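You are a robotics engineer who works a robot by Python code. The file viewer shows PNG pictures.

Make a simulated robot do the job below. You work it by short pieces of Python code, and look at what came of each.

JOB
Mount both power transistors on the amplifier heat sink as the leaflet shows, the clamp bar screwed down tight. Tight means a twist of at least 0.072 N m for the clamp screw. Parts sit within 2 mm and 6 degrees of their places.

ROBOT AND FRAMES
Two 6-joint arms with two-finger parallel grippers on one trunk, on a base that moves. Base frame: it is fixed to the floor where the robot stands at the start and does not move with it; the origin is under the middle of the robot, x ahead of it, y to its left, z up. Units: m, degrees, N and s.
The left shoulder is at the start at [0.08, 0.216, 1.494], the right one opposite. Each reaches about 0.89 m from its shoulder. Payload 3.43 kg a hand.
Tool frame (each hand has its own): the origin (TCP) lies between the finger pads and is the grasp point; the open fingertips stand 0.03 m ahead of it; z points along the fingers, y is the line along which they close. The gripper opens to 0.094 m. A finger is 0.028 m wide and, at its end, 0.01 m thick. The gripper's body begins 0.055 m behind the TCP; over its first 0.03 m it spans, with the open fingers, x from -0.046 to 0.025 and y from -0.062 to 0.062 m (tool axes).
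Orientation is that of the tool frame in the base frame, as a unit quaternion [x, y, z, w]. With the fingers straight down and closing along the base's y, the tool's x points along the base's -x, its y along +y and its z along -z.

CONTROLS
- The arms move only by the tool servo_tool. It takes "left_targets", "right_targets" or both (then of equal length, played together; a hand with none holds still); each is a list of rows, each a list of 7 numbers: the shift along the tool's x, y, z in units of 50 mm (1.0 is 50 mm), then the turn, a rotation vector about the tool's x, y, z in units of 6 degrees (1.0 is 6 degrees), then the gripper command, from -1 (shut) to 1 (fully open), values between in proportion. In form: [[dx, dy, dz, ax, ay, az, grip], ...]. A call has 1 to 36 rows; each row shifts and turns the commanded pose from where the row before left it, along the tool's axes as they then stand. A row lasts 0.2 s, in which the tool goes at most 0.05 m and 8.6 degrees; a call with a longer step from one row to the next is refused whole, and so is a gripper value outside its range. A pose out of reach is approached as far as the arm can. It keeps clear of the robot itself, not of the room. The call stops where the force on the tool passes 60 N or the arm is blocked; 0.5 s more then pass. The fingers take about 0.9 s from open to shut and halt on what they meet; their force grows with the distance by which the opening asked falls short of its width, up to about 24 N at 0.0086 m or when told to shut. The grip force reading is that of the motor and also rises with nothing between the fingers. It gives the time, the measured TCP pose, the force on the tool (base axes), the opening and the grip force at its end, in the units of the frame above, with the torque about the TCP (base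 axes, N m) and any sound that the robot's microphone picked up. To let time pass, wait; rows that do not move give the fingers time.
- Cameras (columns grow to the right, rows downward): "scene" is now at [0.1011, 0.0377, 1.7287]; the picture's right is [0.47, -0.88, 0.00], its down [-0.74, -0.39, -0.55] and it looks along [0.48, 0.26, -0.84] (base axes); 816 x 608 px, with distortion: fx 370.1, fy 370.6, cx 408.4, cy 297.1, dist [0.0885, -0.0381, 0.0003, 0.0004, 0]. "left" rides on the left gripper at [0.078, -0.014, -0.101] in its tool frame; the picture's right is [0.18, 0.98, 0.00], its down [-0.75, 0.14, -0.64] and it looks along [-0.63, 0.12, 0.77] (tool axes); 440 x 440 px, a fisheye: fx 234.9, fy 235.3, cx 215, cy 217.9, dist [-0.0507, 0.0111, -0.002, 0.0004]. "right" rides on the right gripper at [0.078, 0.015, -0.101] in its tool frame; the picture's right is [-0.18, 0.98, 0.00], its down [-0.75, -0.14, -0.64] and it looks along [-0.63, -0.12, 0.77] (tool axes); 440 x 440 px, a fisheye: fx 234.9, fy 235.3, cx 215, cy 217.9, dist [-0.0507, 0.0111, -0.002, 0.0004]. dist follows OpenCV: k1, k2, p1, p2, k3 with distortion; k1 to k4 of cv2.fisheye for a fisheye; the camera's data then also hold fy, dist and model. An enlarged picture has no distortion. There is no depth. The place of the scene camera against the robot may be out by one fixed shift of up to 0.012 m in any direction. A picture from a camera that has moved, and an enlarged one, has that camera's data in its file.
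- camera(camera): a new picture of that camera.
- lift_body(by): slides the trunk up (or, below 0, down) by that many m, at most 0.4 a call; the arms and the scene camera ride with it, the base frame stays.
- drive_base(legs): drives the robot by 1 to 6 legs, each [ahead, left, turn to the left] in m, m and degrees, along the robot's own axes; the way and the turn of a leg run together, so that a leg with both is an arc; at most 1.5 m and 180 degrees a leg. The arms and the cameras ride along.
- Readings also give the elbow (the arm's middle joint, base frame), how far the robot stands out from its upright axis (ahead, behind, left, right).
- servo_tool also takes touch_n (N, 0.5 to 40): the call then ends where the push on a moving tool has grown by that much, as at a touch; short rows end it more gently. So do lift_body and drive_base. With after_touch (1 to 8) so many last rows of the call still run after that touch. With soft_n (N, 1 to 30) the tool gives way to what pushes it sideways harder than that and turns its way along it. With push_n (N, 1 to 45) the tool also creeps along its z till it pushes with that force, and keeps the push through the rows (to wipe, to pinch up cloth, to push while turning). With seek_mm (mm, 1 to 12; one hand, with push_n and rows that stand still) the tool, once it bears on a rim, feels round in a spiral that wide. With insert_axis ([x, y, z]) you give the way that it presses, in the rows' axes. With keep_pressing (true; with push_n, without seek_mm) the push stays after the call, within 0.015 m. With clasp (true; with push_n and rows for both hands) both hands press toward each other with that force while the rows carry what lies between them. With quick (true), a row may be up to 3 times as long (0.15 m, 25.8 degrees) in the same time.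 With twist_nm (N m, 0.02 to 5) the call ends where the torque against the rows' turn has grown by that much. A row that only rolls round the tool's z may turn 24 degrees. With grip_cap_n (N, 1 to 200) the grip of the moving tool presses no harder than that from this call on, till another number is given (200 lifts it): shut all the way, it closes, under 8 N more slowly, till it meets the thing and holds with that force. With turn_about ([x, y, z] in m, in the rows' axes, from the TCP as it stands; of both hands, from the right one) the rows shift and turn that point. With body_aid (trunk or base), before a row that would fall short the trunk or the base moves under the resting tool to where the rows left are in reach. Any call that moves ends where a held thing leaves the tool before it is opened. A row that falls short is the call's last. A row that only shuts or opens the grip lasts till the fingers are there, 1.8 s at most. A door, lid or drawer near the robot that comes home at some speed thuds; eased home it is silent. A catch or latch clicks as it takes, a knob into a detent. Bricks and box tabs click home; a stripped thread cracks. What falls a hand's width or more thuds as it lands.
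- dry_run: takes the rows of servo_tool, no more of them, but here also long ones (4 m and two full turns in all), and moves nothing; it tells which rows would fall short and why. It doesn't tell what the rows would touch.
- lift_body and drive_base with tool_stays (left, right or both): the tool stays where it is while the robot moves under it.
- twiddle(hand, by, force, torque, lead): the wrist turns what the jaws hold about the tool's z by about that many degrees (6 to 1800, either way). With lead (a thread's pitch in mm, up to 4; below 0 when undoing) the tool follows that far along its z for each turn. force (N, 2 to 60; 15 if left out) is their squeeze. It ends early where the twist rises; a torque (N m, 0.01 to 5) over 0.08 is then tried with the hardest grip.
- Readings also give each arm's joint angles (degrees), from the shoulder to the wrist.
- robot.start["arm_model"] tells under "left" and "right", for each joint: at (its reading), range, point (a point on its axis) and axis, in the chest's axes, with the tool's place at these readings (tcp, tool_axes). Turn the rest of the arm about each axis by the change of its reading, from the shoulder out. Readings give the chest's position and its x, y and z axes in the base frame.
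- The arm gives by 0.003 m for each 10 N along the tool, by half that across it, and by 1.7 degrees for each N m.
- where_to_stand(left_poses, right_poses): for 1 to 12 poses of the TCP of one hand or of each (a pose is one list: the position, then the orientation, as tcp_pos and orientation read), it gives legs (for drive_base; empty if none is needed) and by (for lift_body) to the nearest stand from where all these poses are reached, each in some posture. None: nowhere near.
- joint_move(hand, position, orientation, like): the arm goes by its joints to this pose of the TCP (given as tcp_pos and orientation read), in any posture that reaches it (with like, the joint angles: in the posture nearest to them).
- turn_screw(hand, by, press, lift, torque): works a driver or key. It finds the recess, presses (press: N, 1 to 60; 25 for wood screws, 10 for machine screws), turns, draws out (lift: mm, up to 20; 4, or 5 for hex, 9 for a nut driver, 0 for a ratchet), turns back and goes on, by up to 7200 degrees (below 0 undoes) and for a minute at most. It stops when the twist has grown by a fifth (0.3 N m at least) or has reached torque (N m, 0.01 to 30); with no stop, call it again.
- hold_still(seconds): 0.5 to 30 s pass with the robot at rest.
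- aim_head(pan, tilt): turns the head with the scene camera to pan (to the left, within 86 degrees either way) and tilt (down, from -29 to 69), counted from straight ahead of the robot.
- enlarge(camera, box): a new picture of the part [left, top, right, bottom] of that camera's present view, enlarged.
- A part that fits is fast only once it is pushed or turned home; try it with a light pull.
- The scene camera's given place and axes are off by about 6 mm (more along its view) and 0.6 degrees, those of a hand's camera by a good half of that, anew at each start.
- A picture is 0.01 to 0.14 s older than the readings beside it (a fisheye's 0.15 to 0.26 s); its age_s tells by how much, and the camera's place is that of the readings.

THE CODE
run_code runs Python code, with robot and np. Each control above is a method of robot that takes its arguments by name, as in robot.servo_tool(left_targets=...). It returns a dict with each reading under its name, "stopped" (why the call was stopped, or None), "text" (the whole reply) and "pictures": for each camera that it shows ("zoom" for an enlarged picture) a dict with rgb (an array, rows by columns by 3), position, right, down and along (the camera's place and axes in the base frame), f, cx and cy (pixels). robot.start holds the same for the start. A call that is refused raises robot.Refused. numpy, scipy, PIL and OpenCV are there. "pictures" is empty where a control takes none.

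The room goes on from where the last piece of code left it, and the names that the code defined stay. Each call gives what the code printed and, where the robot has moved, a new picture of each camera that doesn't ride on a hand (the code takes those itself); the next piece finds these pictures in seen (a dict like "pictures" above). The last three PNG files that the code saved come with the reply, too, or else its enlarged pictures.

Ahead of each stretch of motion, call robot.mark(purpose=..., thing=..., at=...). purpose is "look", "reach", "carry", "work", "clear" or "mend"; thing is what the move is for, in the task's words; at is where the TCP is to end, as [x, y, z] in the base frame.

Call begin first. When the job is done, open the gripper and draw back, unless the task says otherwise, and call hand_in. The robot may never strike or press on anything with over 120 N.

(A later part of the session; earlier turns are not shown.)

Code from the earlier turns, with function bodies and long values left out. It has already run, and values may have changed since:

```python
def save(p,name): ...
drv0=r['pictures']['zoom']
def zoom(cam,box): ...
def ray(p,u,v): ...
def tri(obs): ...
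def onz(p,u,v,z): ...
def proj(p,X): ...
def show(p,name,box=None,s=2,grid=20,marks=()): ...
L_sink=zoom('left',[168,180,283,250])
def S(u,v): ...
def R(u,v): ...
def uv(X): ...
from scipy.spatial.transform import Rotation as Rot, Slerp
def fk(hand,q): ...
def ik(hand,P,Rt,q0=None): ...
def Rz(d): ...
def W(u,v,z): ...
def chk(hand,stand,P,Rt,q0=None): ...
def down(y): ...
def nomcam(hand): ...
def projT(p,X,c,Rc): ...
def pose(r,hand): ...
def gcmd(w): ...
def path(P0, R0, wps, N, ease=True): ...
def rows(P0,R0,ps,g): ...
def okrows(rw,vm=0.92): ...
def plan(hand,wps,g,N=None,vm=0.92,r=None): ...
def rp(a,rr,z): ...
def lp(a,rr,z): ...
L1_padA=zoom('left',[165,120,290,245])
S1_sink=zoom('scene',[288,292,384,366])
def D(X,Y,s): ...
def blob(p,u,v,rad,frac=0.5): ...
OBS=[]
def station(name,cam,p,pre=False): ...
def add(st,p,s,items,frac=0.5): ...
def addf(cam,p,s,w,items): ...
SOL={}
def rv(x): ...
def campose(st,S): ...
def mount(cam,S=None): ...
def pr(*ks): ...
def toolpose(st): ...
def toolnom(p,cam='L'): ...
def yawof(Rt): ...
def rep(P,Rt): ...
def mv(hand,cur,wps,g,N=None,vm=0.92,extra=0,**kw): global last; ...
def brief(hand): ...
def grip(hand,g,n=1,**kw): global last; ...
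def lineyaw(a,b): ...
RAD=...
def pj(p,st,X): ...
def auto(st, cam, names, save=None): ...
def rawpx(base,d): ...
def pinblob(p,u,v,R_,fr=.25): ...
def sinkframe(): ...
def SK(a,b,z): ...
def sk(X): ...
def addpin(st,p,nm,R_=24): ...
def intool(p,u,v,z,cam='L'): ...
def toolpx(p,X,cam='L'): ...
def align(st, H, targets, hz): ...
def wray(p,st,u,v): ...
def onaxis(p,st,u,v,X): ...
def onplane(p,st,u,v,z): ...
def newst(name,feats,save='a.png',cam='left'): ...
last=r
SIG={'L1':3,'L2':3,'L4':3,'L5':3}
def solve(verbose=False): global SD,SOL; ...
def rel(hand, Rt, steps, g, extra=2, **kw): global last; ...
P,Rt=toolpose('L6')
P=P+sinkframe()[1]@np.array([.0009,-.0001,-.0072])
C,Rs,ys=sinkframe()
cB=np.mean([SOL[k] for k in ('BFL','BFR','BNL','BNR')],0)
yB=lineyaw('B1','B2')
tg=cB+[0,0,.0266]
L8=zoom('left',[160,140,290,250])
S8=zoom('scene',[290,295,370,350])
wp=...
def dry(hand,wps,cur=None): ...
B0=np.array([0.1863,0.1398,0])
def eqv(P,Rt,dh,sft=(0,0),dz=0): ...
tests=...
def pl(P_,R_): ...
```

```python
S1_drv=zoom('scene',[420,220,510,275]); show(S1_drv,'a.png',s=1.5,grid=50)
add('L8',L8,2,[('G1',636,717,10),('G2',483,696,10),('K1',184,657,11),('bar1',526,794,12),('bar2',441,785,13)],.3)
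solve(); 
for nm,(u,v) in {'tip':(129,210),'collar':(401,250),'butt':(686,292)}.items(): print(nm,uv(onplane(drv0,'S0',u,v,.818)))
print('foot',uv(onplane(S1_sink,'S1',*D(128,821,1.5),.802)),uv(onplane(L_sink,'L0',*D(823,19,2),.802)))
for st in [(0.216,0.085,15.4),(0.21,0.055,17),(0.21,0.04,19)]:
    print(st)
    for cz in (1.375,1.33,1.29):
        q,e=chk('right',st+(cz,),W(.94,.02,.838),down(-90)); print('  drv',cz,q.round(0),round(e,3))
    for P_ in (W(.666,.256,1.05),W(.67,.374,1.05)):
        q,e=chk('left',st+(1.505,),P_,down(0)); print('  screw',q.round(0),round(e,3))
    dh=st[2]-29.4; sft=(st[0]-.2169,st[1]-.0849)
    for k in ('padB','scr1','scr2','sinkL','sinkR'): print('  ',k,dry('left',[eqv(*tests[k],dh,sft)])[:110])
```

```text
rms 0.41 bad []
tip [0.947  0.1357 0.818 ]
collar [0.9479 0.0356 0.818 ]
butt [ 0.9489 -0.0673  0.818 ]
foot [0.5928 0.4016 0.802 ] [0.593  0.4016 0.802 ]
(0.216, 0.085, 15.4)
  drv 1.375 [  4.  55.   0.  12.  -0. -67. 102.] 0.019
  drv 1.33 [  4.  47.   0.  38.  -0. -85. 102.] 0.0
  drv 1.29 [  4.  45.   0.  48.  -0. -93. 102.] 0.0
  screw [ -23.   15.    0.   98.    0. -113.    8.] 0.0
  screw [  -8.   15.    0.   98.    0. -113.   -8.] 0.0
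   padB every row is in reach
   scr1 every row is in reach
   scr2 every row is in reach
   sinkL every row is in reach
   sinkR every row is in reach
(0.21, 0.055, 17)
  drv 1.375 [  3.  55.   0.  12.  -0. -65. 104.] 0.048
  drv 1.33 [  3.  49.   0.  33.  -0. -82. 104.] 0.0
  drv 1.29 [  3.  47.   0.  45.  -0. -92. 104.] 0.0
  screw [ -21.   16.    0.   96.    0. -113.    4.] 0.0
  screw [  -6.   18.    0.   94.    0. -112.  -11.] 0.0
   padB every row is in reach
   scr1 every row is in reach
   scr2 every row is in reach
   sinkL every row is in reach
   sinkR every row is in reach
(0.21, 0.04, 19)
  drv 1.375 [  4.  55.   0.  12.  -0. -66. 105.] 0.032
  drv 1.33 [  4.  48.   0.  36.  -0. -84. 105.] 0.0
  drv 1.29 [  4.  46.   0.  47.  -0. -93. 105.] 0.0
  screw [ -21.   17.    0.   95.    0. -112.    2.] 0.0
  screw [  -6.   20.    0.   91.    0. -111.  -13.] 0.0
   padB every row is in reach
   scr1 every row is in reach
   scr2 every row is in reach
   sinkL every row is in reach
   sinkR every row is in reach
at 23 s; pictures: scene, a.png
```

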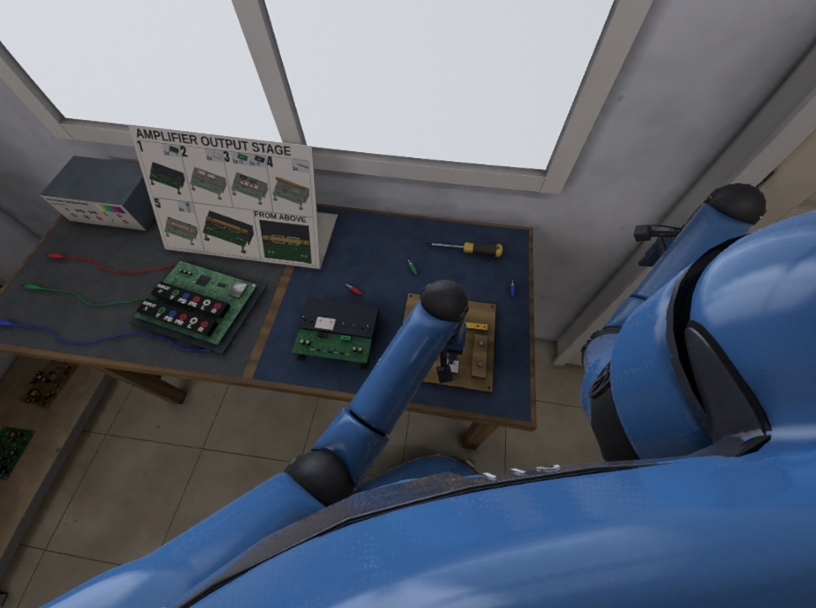

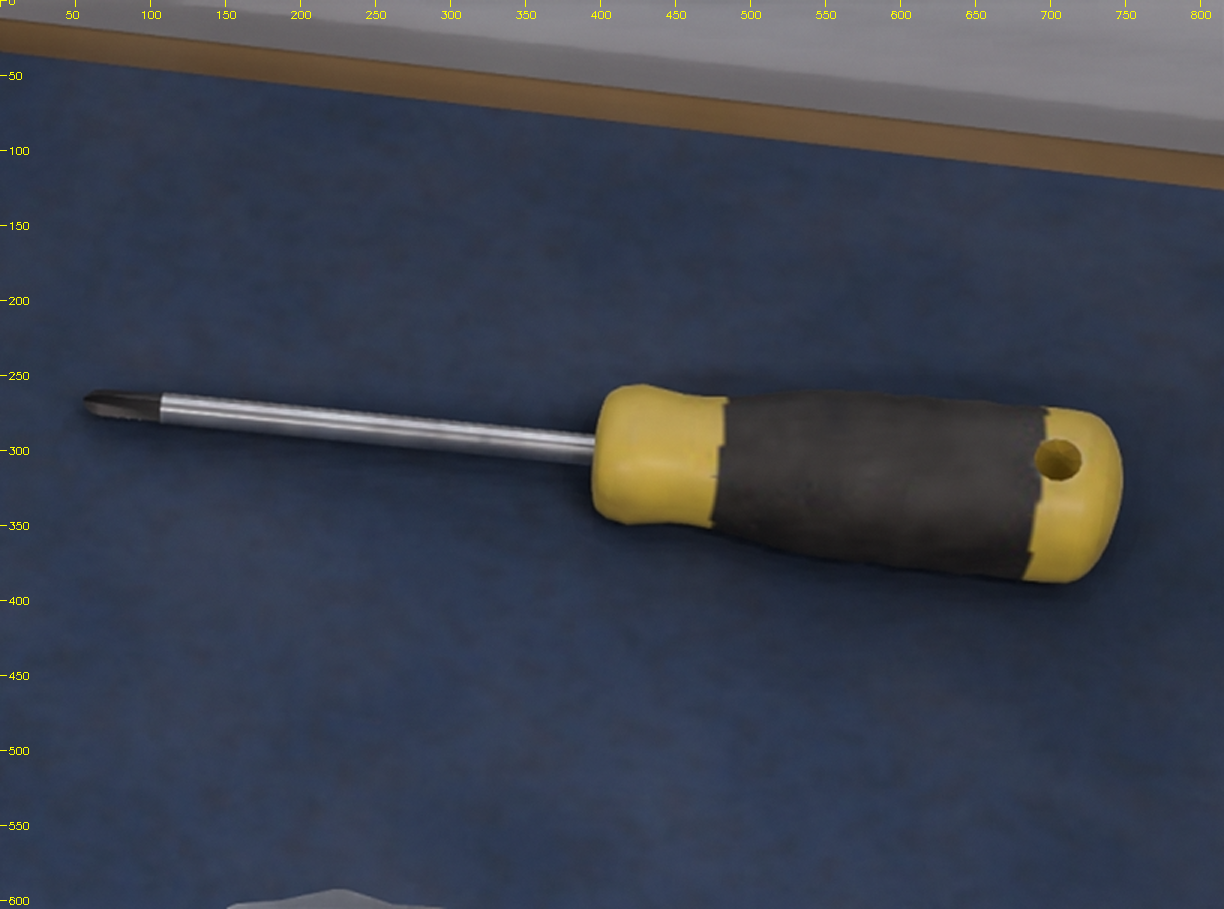

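```python
P8=toolpose('L8')
robot.mark(purpose='reach',thing='second insulating pad',at=tg.tolist())
last=robot.drive_base(legs=[[-0.023,-0.028,-12]],tool_stays='left'); print(last['text'])
def mv(hand,cur,wps,g,N=None,vm=0.92,extra=2,check=True,**kw):
    global last
    P0,R0=cur
    if N is None:
        N=1
        while not okrows(rows(P0,R0,path(P0,R0,wps,N),0),vm): N+=1
    rw=rows(P0,R0,path(P0,R0,wps,N),g)
    if check:
        t=robot.dry_run(**{hand+'_targets':rw})['text']
        if 'every row' not in t: print(t); raise RuntimeError('out of reach, nothing moved')
    rw+= [[0,0,0,0,0,0,rw[-1][6]]]*extra
    last=robot.servo_tool(**{hand+'_targets':rw},**kw); brief(hand); return last
def brief(hand):
    print('t',last['time'],'stopped',last['stopped'],rep(*pose(last,hand)),'F',last[hand+'_wrist_force'],'M',last[hand+'_moment'],'w',last[hand+'_gripper_width'],'gf',last[hand+'_grip_force'],'q',last[hand+'_joint angles'])
    for ln in last['text'].split('\n'):
        if not any(ln.startswith(k) for k in ('time','left_','right_','left joints','right joints','trunk travel','robot x','stands out','chest','head pan')): print('  >>',ln)
b=newst('L9',['B1','B2','tNL','tNR','G1','G2']); SIG['L9']=2; solve(); print(rep(*toolpose('L9')),rep(*toolnom(b)))
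```

```text
time: 25.1
left_tcp_pos: [0.5707, 0.2466, 0.8918]
left_orientation: [-0.117, 0.993, 0.001, -0.001]
left_wrist_force: [0.4, 0.7, 0.0]
left_moment: [0.01, -0.02, 0.01]
left_gripper_width: 0.0537
left_grip_force: 0.0
left_joint angles: [-43.5, 14.9, 0.0, 93.2, -0.1, -108.2, 24.0]
left_elbow: [0.2623, 0.3033, 1.0325]
right_tcp_pos: [0.8136, -0.3001, 0.9423]
right_orientation: [0.682, 0.732, 0.0, -0.001]
right_wrist_force: [-0.4, 0.0, 0.2]
right_moment: [-0.03, 0.02, 0.04]
right_gripper_width: 0.0939
right_grip_force: 0.1
right_joint angles: [64.0, 28.5, 0.0, 81.3, 0.1, -110.0, 54.9]
right_elbow: [0.5479, -0.1398, 1.0752]
trunk travel left (down, up): [-0.706, 0.134]
robot x, y, heading: [0.1831, 0.105, 33.1]
stands out: [0.455, 0.406, 0.382, 0.731]
chest position: [0.1866, 0.1043, 1.3748]
chest axes: [[0.8393, 0.5437, -0.0004], [-0.5437, 0.8393, -0.0005], [0.0, 0.0006, 1.0]]
head pan, tilt: [-22.0, 59.9]
rms 0.41 bad []
uvz [616.6  85.2 892.2] yaw -1.99 tilt(u,v) [-0.15  0.06] uvz [616.8  85.9 892.7] yaw -2.01 tilt(u,v) [-0.15  0.03]
at 25 s; pictures: scene, a.png
```

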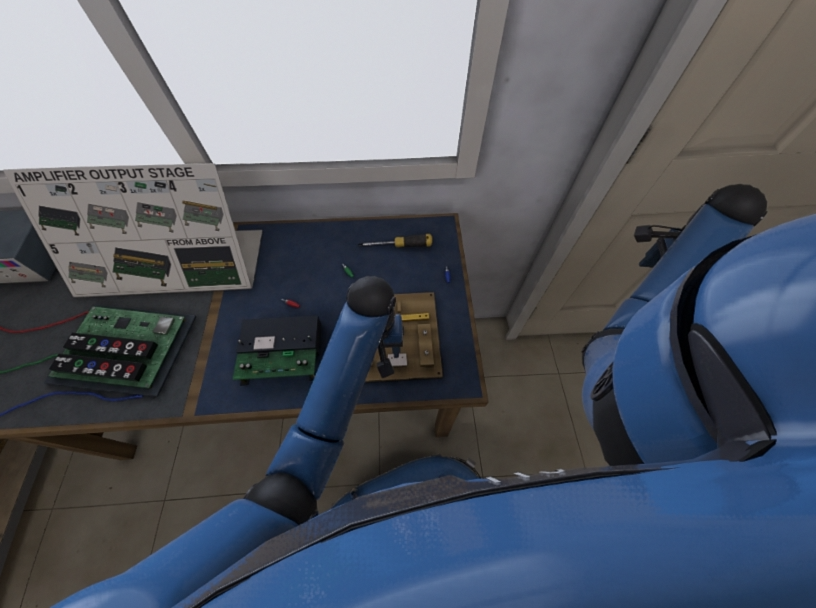

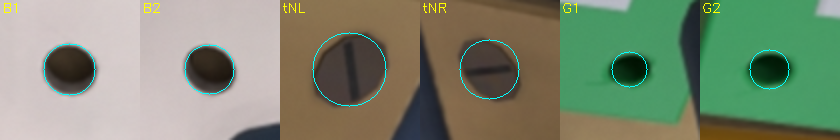

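```python
b=newst('S2',['c1','c2','c3','c4','hL','hR','tNR','tFR','bar3','bar4'],'b.png','scene'); solve()
cB=np.mean([SOL[k] for k in ('BFL','BFR','BNL','BNR')],0); C,Rs,ys=sinkframe()
tg=cB+[0,0,.0268]
mv('left',toolpose('L9'),[(tg+W(0,.006,.026),down(ys)),(tg+[0,0,.012],down(ys)),(tg,down(ys))],gcmd(.054),N=5)
b=newst('L10',['B1','B2','tNL']); solve(); P,Rt=toolpose('L10'); print(rep(P,Rt),[(Rt.T@(SOL[k]-P)*1000).round(2) for k in ('B1','B2')])
L10=zoom('left',[160,140,290,250]); show(L10,'c.png',s=2,grid=40)
```

```text
rms 0.4 bad []
t 26.6 stopped None uvz [613.1  51.6 848.8] yaw -2.06 tilt(u,v) [-0.08  0.24] F [0.7, 0.3, -0.6] M [0.01, 0.01, -0.02] w 0.0537 gf 0.0 q [-47.4, 16.0, 0.0, 83.7, -0.1, -99.9, 28.0]
rms 0.4 bad []
uvz [612.8  52.  848.9] yaw -1.94 tilt(u,v) [0.   0.17] [array([-4.46, 12.5 , 26.77]), array([ -4.51, -11.92,  26.69])]
at 27 s; pictures: scene, b.png, a.png, c.png
```

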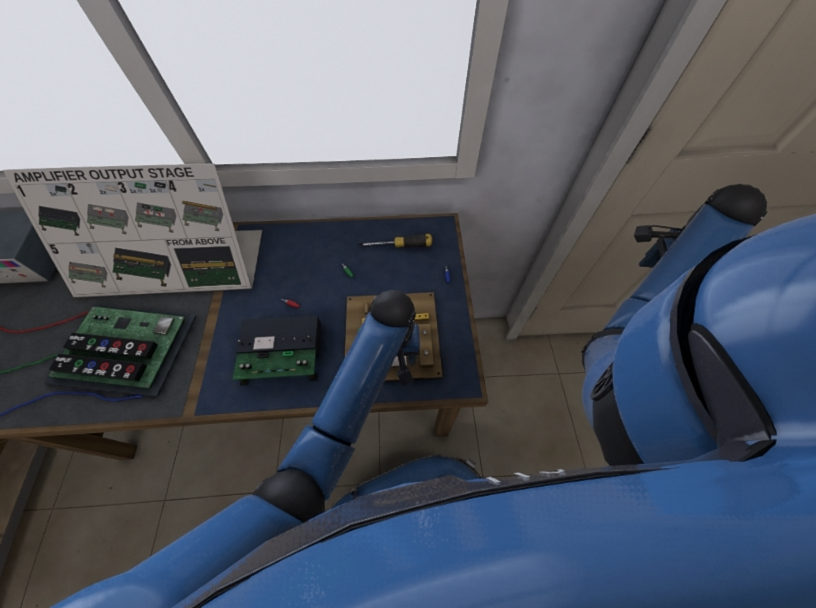

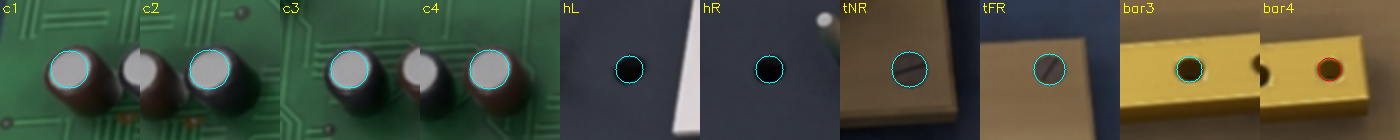

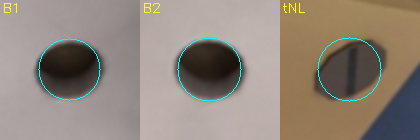

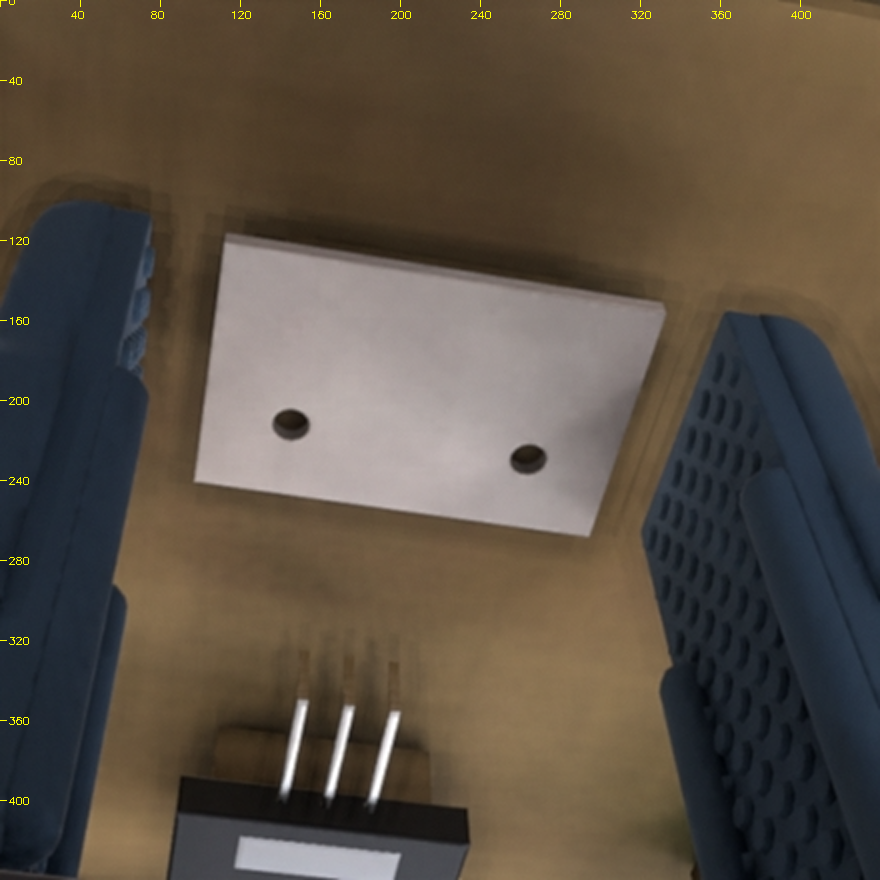

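```python
grip('left',-1,grip_cap_n=10)
def heldholes(x,z,rad_mm,fr=.25,box=(185,155,260,215)):
    Lz=zoom('left',box); uvs=[]
    for y in (12.2,-12.2):
        u,v=toolpx(Lz,[x,y,z]); rad=rad_mm*Lz['f']/155*.9
        u,v,rr=blob(Lz,u,v,rad,fr); u,v,rr=blob(Lz,u,v,rad,fr); uvs.append((u,v))
    Hh=np.array([intool(Lz,u,v,z) for u,v in uvs]); print('held holes',Hh.round(2).tolist(),'spacing',np.linalg.norm(Hh[0]-Hh[1]).round(2)); return Hh,Lz,uvs
H,Lz,_=heldholes(-4.5,26.6,1.8)
Pn,Rn=align(None,H,[SOL['p3'],SOL['p4']],12.5)
robot.mark(purpose='carry',thing='second insulating pad',at=Pn.tolist())
mv('left',(P,Rt),[(P+W(0,.004,.028),Rt),(W(.635,.14,.905),Rn),(SK(-3,-95,65),Rn),(SK(0,-42,62),Rn),(Pn+[0,0,.008],Rn),(Pn,Rn)],-1,N=12)
def check(name,feats,H,tg,pins=()):
    b=newst(name,feats)
    if pins:
        for k in pins:
            pos,Rm=campose(name,SOL); c=rawpx(b,Rm.T@(SOL[k]-pos)); p=zoom('left',[int(c[0]-55),int(c[1]-55),int(c[0]+55),int(c[1]+55)]); addpin(name,p,k)
    solve(); P,Rt=toolpose(name); print(rep(P,Rt)); Hs=np.array([sk(P+Rt@h/1000) for h in H]); T=np.array([sk(SOL[k]) for k in tg]); print('holes',Hs.round(2).tolist(),'need',(T-Hs)[:,:2].round(2).tolist()); return P,Rt
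H,Lz,_=heldholes(-4.5,26.6,1.8)
P,Rt=check('L11',['c1','c2','c3','c4','hL','postL','tFL','tNL'],H,['p3','p4'])
L11=zoom('left',[130,120,320,250]); show(L11,'b.png',s=2,grid=40)
S11=zoom('scene',[235,305,325,370]); (u,v),_=pj(S11,'S2',P+Rt@H[0]/1000); show(S11,'c.png',s=1.5,grid=50,marks=[(u,v)])
```

```text
t 28.2 stopped None uvz [612.9  51.3 848.5] yaw -2.06 tilt(u,v) [-0.08  0.24] F [1.4, 0.1, 0.4] M [-0.02, 0.03, -0.02] w 0.0419 gf 9.2 q [-47.5, 16.0, 0.0, 83.6, -0.1, -99.9, 28.0]
held holes [[-4.91, 12.04, 26.6], [-5.06, -12.33, 26.6]] spacing 24.37
t 31.1 stopped None uvz [666.7 290.2 886.2] yaw -2.06 tilt(u,v) [0. 0.] F [0.2, 0.0, -0.5] M [0.01, -0.01, 0.0] w 0.0419 gf 9.3 q [-16.0, 15.4, 0.0, 91.4, 0.0, -106.9, -3.5]
held holes [[-4.96, 12.08, 26.6], [-5.09, -12.32, 26.6]] spacing 24.4
rms 0.42 bad []
uvz [665.7 289.9 886.7] yaw -1.98 tilt(u,v) [-0.1  -0.08]
holes [[2.97, -14.08, 13.02], [3.0, -38.48, 13.05]] need [[1.82, -0.79], [1.76, -0.71]]
at 31 s; pictures: scene, a.png, b.png, c.png
```

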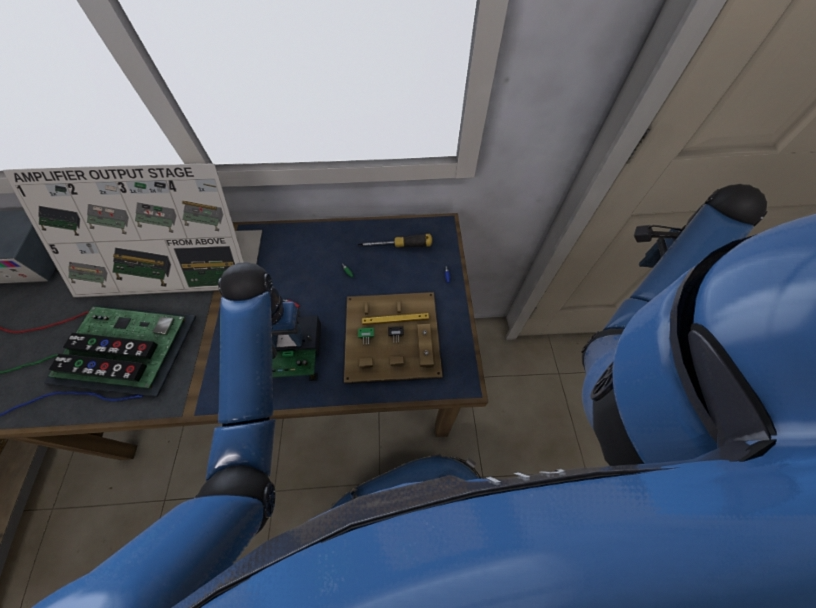

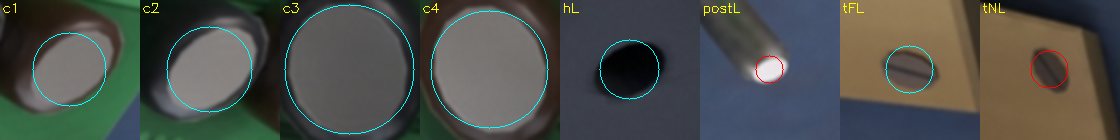

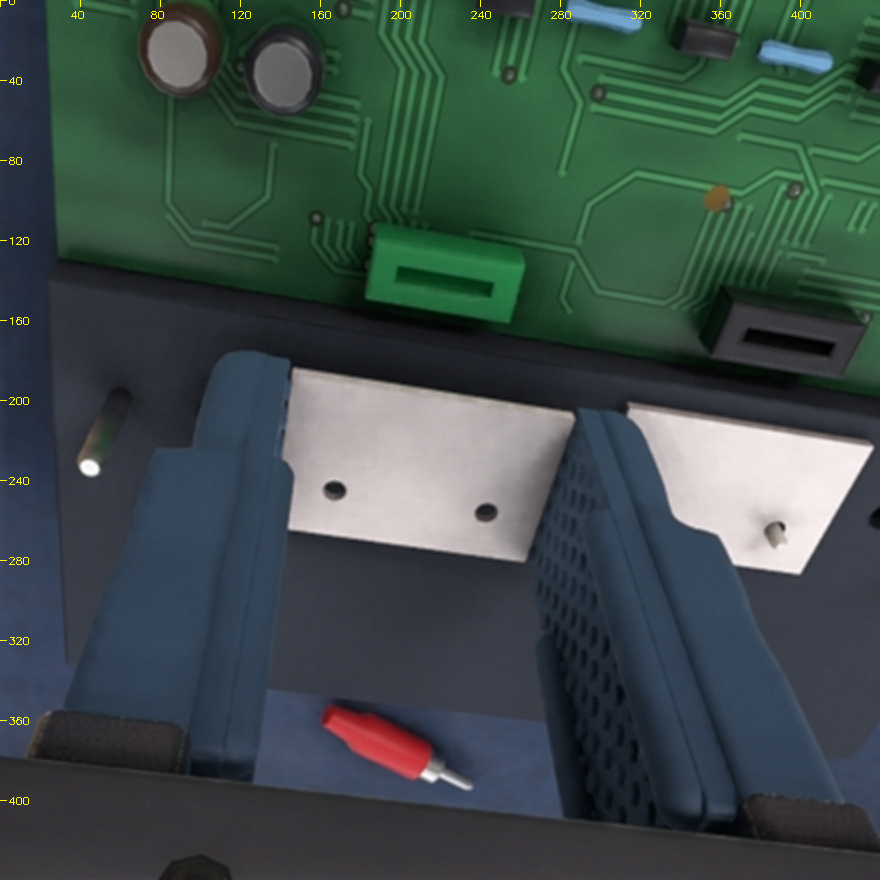

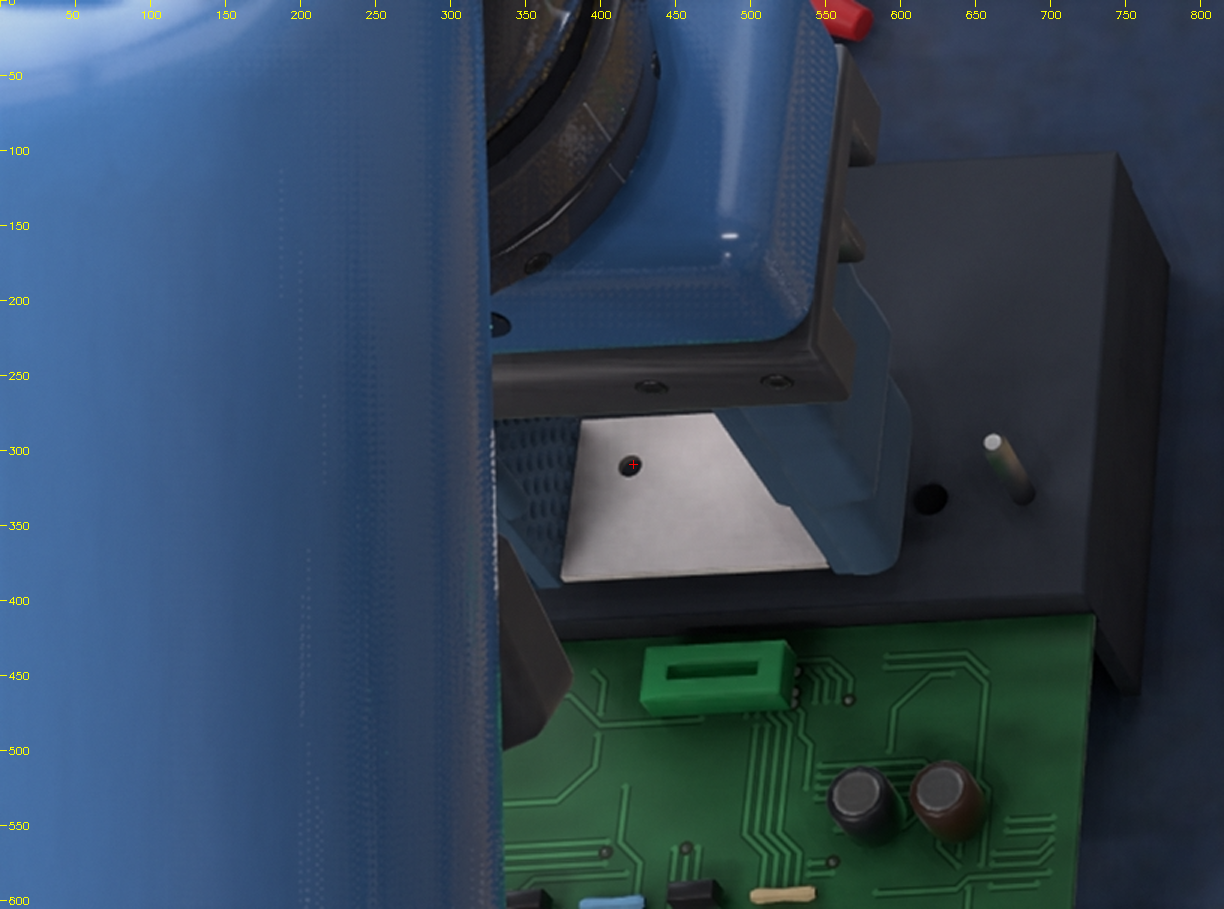

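```python
RAD['postL']=RAD['postR']=1.15
rel('left',Rt,[(1.7,-.7,-2.2)],-1)
P,Rt=check('L12',['c1','c2','c3','c4','hL','postL','postR','tFL'],H,['p3','p4'])
S12=zoom('scene',[235,305,325,370]); (u,v),_=pj(S12,'S2',P+Rt@H[0]/1000); print(blob(S12,u,v,7,.3),u,v)
```

```text
t 31.8 stopped None uvz [667.6 288.6 884.8] yaw -2.06 tilt(u,v) [0. 0.] F [0.0, 0.2, -0.7] M [0.02, 0.0, -0.03] w 0.0419 gf 9.9 q [-16.2, 15.5, 0.0, 91.0, 0.0, -106.6, -3.3]
rms 0.43 bad []
uvz [666.6 288.6 884.9] yaw -1.97 tilt(u,v) [-0.08 -0.03]
holes [[3.76, -15.29, 11.29], [3.8, -39.69, 11.31]] need [[1.03, 0.4], [0.96, 0.48]]
(np.float64(426.4540824776416), np.float64(308.24374792977807), np.float64(7.749909460716558)) 429.1297860354189 308.90017769771237
at 32 s; pictures: scene, a.png
```

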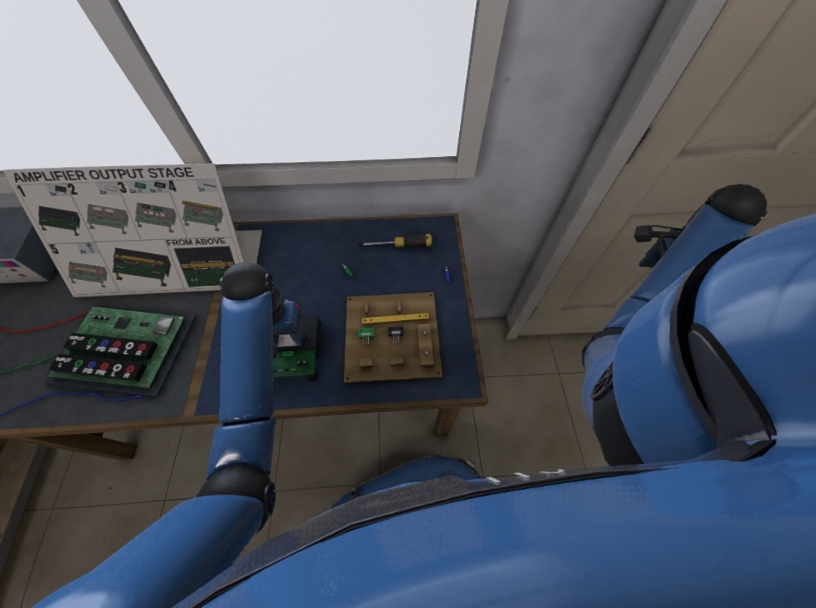

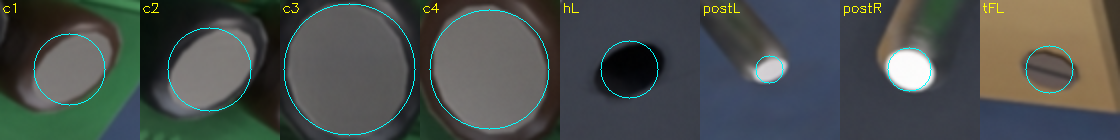

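```python
(u,v),_=pj(S12,'S2',SOL['hR']); print(blob(S12,u,v,10),u,v)
rel('left',Rt,[(.9,.2,-.6),(0,0,-1.4),(0,0,-1.8),(0,0,-1.8)],-1,touch_n=3)
L13=zoom('left',[160,140,300,250]); show(L13,'b.png',s=2,grid=40); print(rep(*toolnom(L13)))
```

```text
(np.float64(620.2240485103728), np.float64(332.8094096084854), np.float64(11.293484516315928)) 622.2475348387667 332.1312374875529
t 33.2 stopped stopped in row 4 (left hand): the force on the tool changed by as much as was asked; the commanded pose now lies on the row's line, as far along as the tool got uvz [668.7 289.1 881.9] yaw -2.06 tilt(u,v) [0. 0.] F [0.0, -0.1, 0.9] M [0.04, 0.01, -0.03] w 0.0419 gf 9.1 q [-16.1, 15.7, 0.0, 90.1, 0.0, -105.9, -3.4]
  >> stopped in row 4 (left hand): the force on the tool changed by as much as was asked; the commanded pose now lies on the row's line, as far along as the tool got
uvz [667.2 287.9 881.8] yaw -2.04 tilt(u,v) [-0.1  -0.07]
at 33 s; pictures: scene, b.png
```

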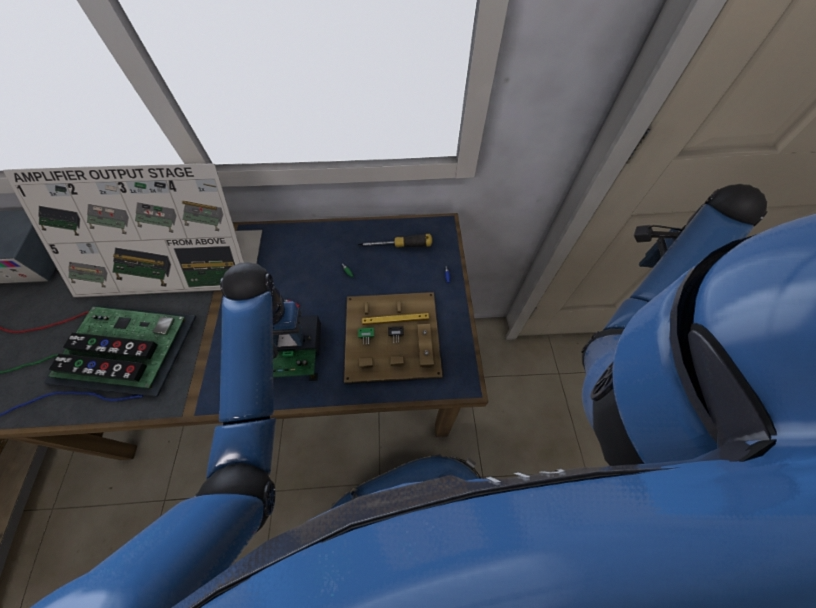

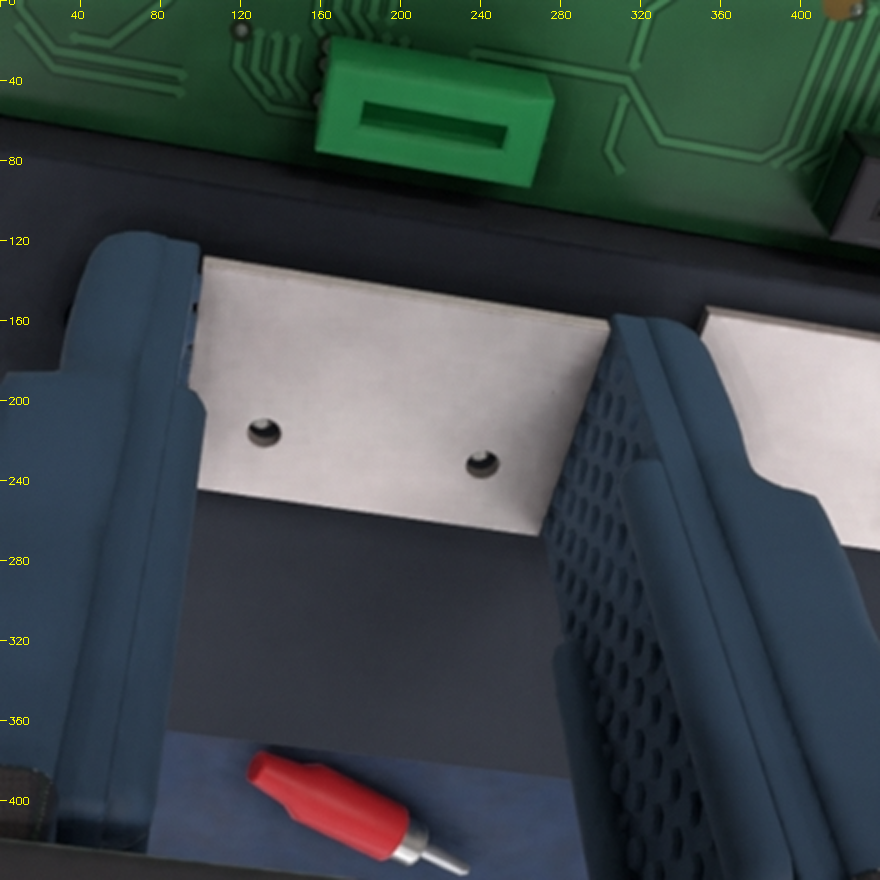

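```python
H,Lz,_=heldholes(-4.9,26.6,1.8,.2); show(Lz,'b.png',s=2,grid=40)
P,Rt=check('L13',['c1','c2','c3','c4','hL','postL','postR','tFL'],H,['p3','p4'])
for k in ('p3','p4'):
    X=SOL[k].copy(); X[2]=sinkframe()[0][2]+.0076; print(pj(Lz,'L13',X)[0]*2+.5)
```

```text
held holes [[-5.1, 12.17, 26.6], [-5.12, -12.3, 26.6]] spacing 24.47
rms 1.89 bad [('L13', 'postL', [-13.4, -10.0]), ('L13', 'postR', [-33.6, -10.8])]
uvz [668.2 289.2 881.6] yaw -1.99 tilt(u,v) [-0.06 -0.02]
holes [[5.79, -14.35, 7.85], [5.72, -38.82, 7.87]] need [[-1.01, -0.52], [-0.97, -0.36]]
[626.432  563.9897]
[199.6735 500.413 ]
at 33 s; pictures: b.png, a.png
```

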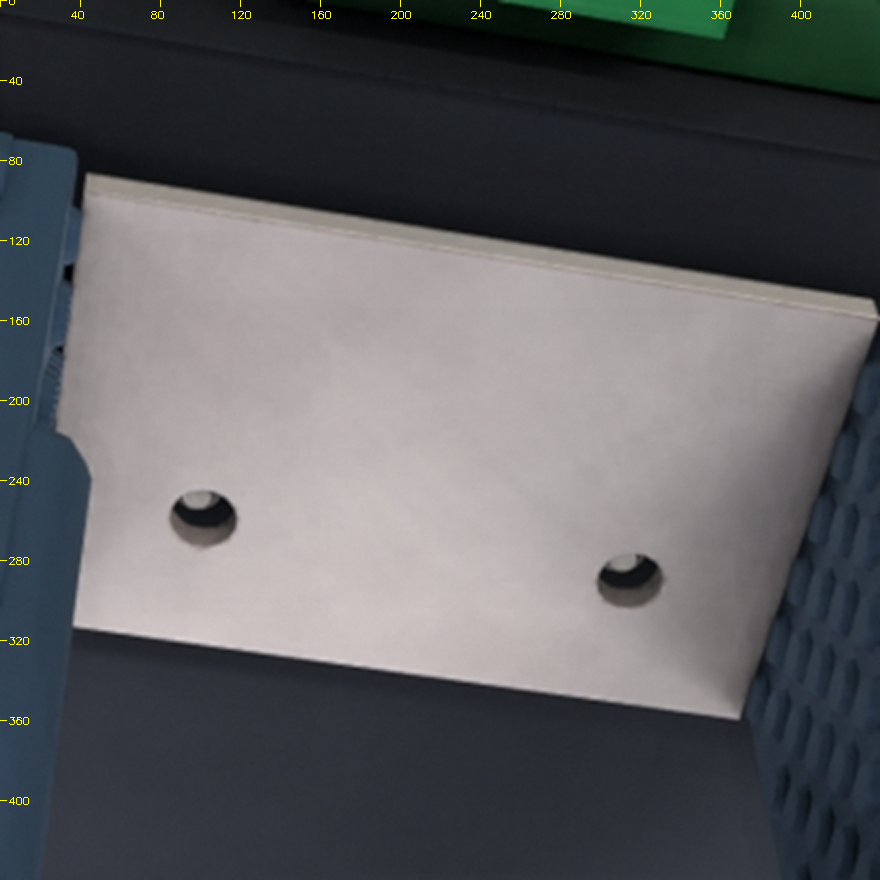

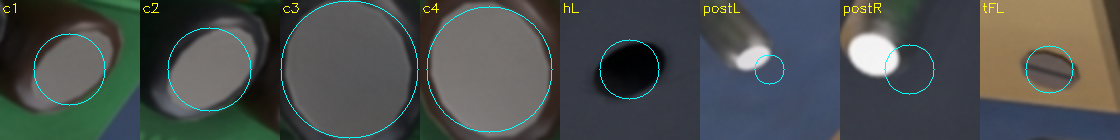

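```python
OBS[:]=[o for o in OBS if not(o[0]=='L13' and o[1][:4]=='post')]; solve()
P,Rt=toolpose('L13')
rel('left',Rt,[(-.7,-.3,-.5),(0,0,-1.2),(0,0,-1.2)],-1,touch_n=6)
H,Lz,_=heldholes(-4.9,26.6,1.8,.2) if False else (H,zoom('left',(185,155,260,215)),0); show(Lz,'b.png',s=2,grid=40)
P,Rt=check('L14',['c1','c2','c3','c4','hL','tFL'],H,['p3','p4'])
```

```text
rms 0.43 bad []
t 34.3 stopped None uvz [668.6 289.9 879.1] yaw -2.06 tilt(u,v) [0. 0.] F [0.9, -1.4, 0.1] M [0.04, -0.01, 0.0] w 0.0419 gf 9.5 q [-16.1, 15.6, 0.0, 89.8, 0.0, -105.4, -3.4]
rms 0.43 bad []
uvz [668.1 289.2 879. ] yaw -1.98 tilt(u,v) [-0.05 -0.06]
holes [[5.7, -14.32, 5.25], [5.64, -38.79, 5.27]] need [[-0.91, -0.57], [-0.88, -0.41]]
at 34 s; pictures: scene, b.png, a.png
```

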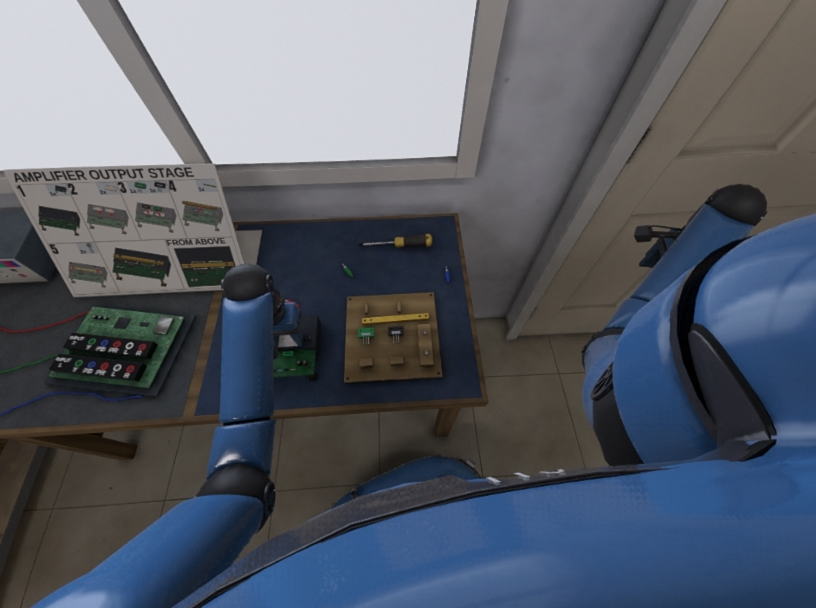

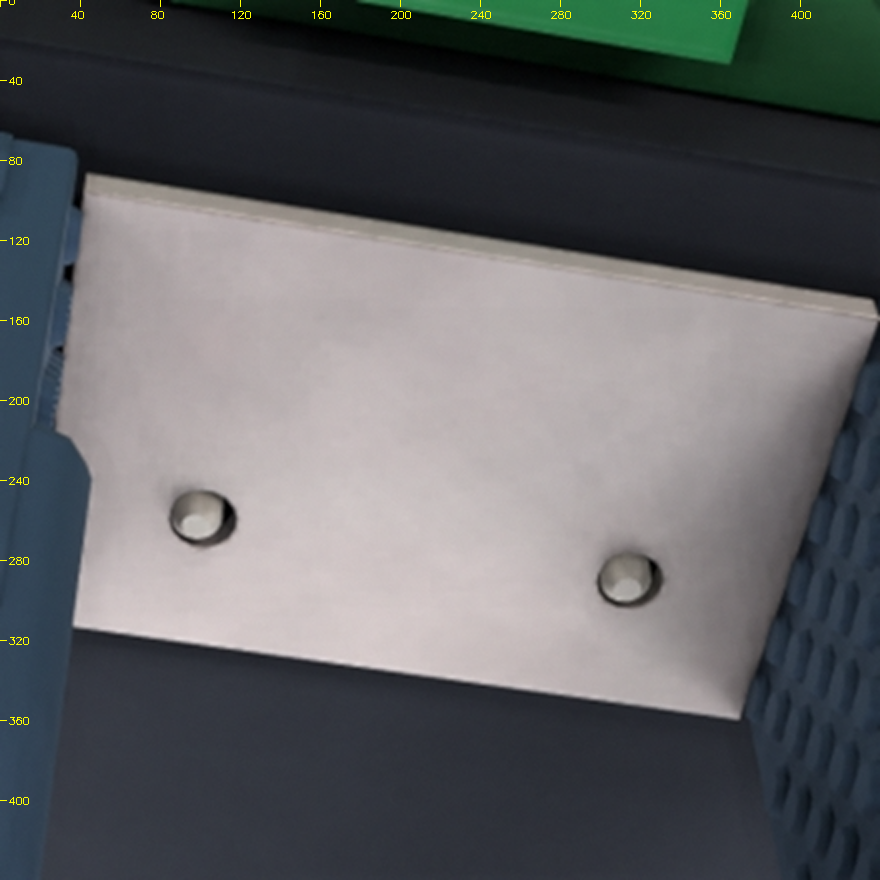

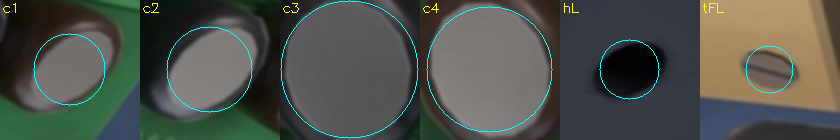

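```python
zg=SOL['G1'][2]; gm=(SOL['G1']+SOL['G2'])/2; Rs=sinkframe()[1]
cs=[onplane(L1_padA,'L1',*D(X,Y,2),zg) for X,Y in [(361,840),(117,805),(392,735),(135,695)]]
print([(Rs.T@(c-gm)*1000).round(1) for c in cs])
print('bottom',(onaxis(L1_padA,'L1',*D(391,708,2),cs[2])-gm)[2]*1000,(onaxis(L1_padA,'L1',*D(138,667,2),cs[3])-gm)[2]*1000)
robot.mark(purpose='clear',thing='second insulating pad',at=(P+[0,0,.03]).tolist())
grip('left',gcmd(.046))
km=(SOL['K1']+SOL['K2'])/2; yK=lineyaw('K1','K2'); print(uv(km),yK)
tg=km+Rs@[-.0055,0,0]+[0,0,.0257]
robot.mark(purpose='reach',thing='black transistor',at=tg.tolist())
mv('left',(P,Rt),[(P+[0,0,.018],Rt),(SK(1,-50,64),down(ys)),(SK(4,-110,64),down(ys)),(tg+W(0,.018,.035),down(ys)),(tg+[0,0,.014],down(ys)),(tg,down(ys))],[gcmd(.046)]*3+[gcmd(.05)]*9,N=12)
b=newst('L15',['K1','K2','tNL','tNR','G1','G2']); solve(); P,Rt=toolpose('L15'); print(rep(P,Rt),[(Rt.T@(SOL[k]-P)*1000).round(2) for k in ('K1','K2')])
L15=zoom('left',[160,120,290,250]); show(L15,'b.png',s=2,grid=40)
S15=zoom('scene',[230,310,325,375]); show(S15,'c.png',s=1.5,grid=0)
```

```text
[array([ 5.4, 18.3, -0. ]), array([  5.8, -18. ,  -0. ]), array([-15.7,  18. ,  -0. ]), array([-15.5, -18. ,  -0. ])]
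bottom -5.854707752579902 -6.075086148598641
t 35.1 stopped None uvz [668.7 289.7 878.8] yaw -2.06 tilt(u,v) [0. 0.] F [0.7, -0.4, 0.1] M [0.0, 0.0, 0.0] w 0.0459 gf 0.0 q [-16.1, 15.6, 0.0, 89.7, 0.0, -105.4, -3.4]
[0.6872 0.0501 0.826 ] -1.758774248382527
t 38.1 stopped None uvz [680.1  48.5 851.5] yaw -2.06 tilt(u,v) [0. 0.] F [0.2, 0.7, -0.7] M [-0.02, 0.02, 0.02] w 0.05 gf 0.1 q [-44.0, 26.8, 0.0, 67.8, 0.0, -94.7, 24.5]
rms 0.45 bad []
uvz [681.   47.9 852.2] yaw -1.94 tilt(u,v) [0.   0.08] [array([-6.15, 14.45, 26.51]), array([-6.22, -9.94, 26.47])]
at 38 s; pictures: scene, a.png, b.png, c.png
```

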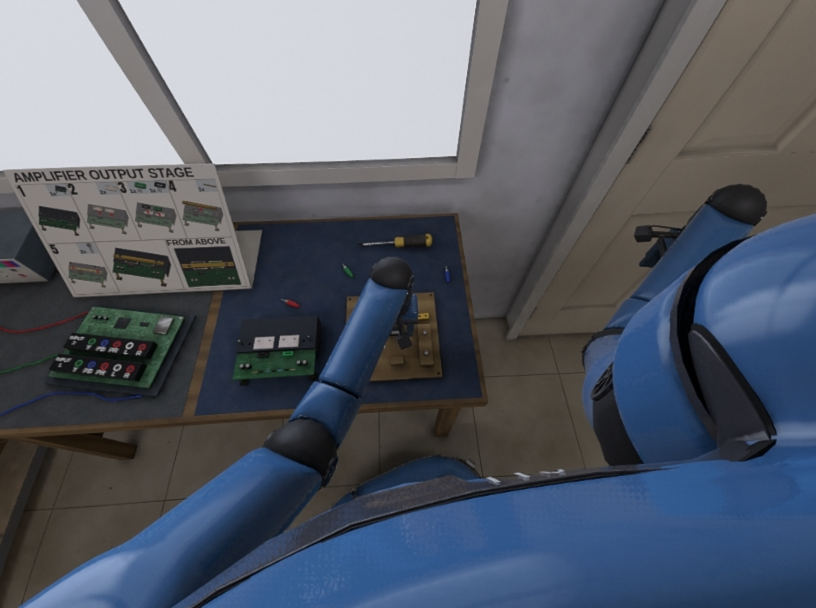

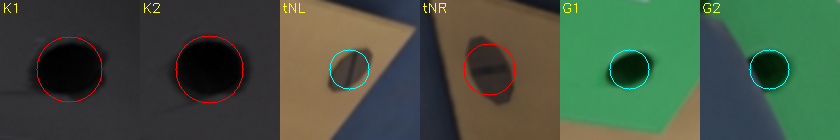

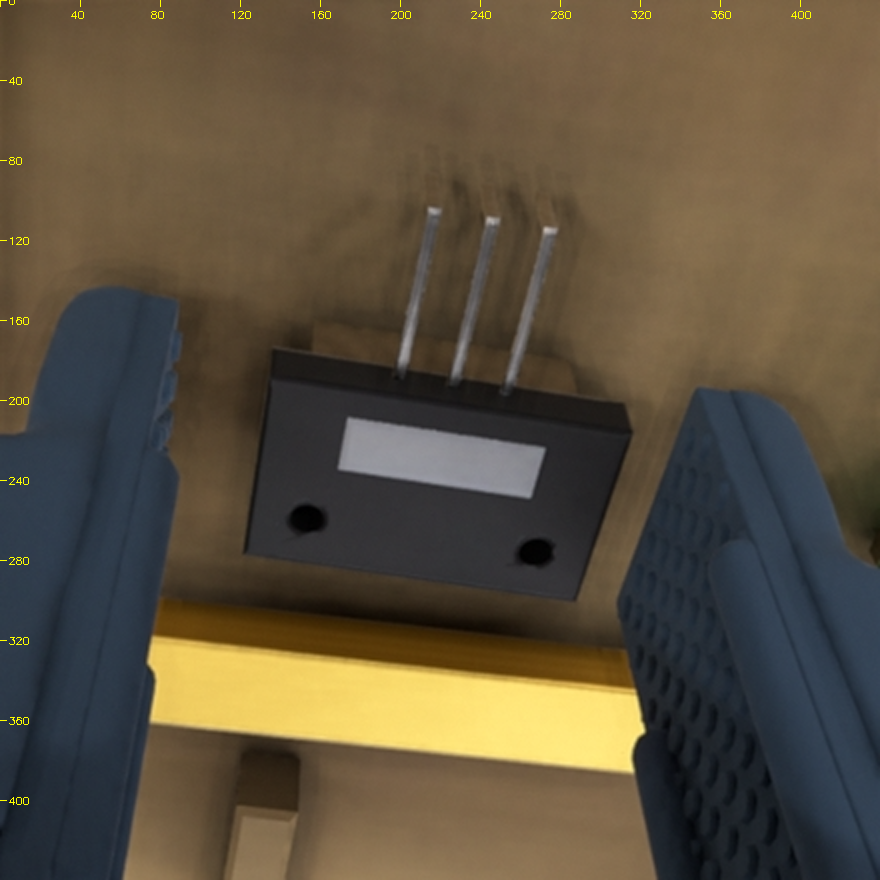

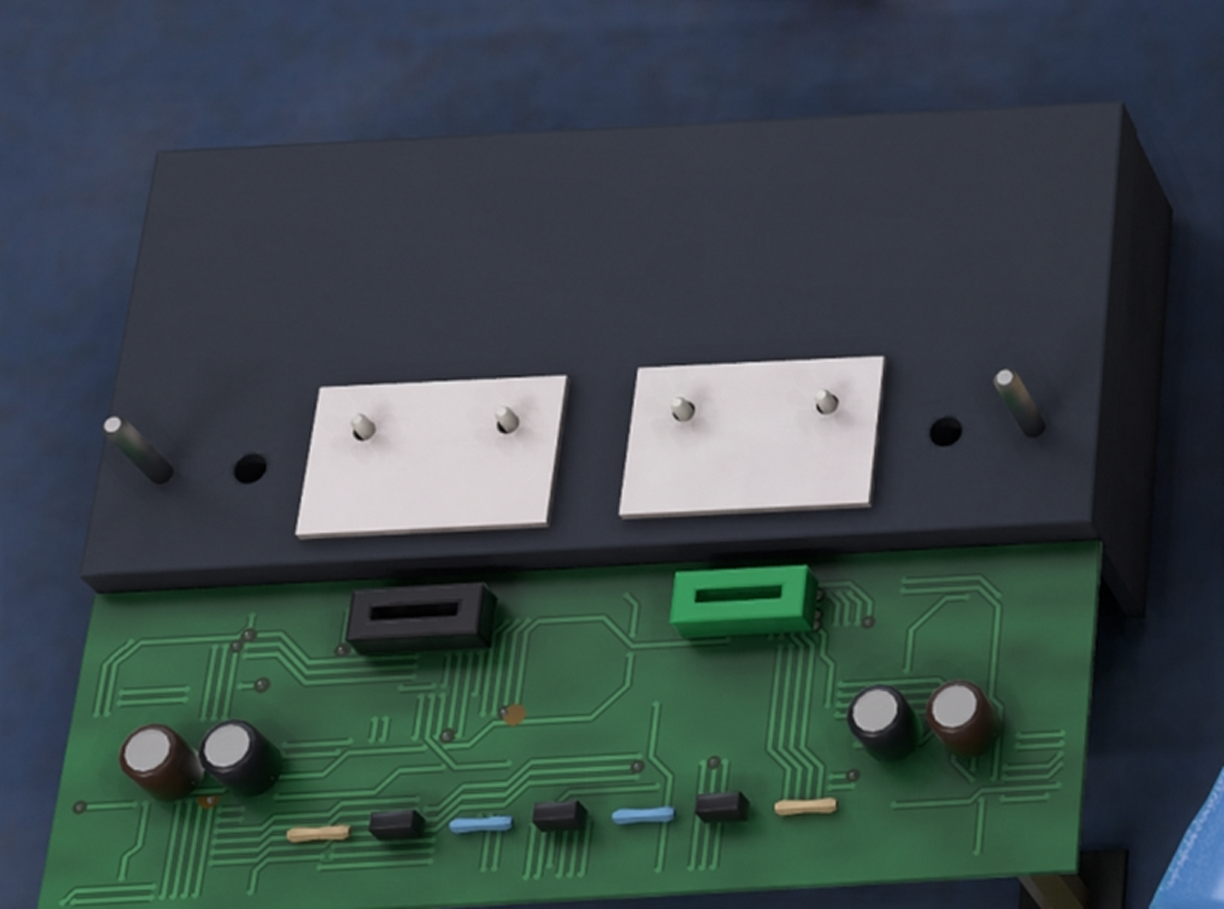

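```python
for k in ('K1','K2','G1','G2'): RAD[k]=1.8
auto('L15','left',['K1','K2'],'a.png'); solve(); P,Rt=toolpose('L15'); Hk=np.array([Rt.T@(SOL[k]-P)*1000 for k in ('K1','K2')]); print(Hk)
dy=Hk[:,1].mean(); dz=Hk[:,2].mean()-25.7
rw=[[0,float(dy/50),float(dz/50),0,0,0,gcmd(.046)],[0,0,0,0,0,0,-1]]
last=robot.servo_tool(left_targets=rw,grip_cap_n=14); brief('left')
H,Lz,_=heldholes(-6.2,25.7,1.8,.4,box=(185,150,260,220)); show(Lz,'b.png',s=2,grid=40)
b=newst('L16',['tNL','G1'],None); SIG['L16']=1
```

```text
rms 0.47 bad [('L15', 'G2', [-3.2, 0.9])]
[[ -6.0547  14.0661  26.1879]
 [ -6.1249 -10.2448  26.1322]]
t 39.1 stopped None uvz [681.7  51.3 851.6] yaw -1.61 tilt(u,v) [-0.13 -0.1 ] F [0.1, 1.3, 0.6] M [0.01, 0.01, 0.02] w 0.0363 gf 14.4 q [-43.7, 26.7, 0.0, 68.1, 0.0, -94.8, 24.6]
held holes [[-6.33, 12.09, 25.7], [-6.37, -12.22, 25.7]] spacing 24.31
at 39 s; pictures: scene, a.png, b.png
```

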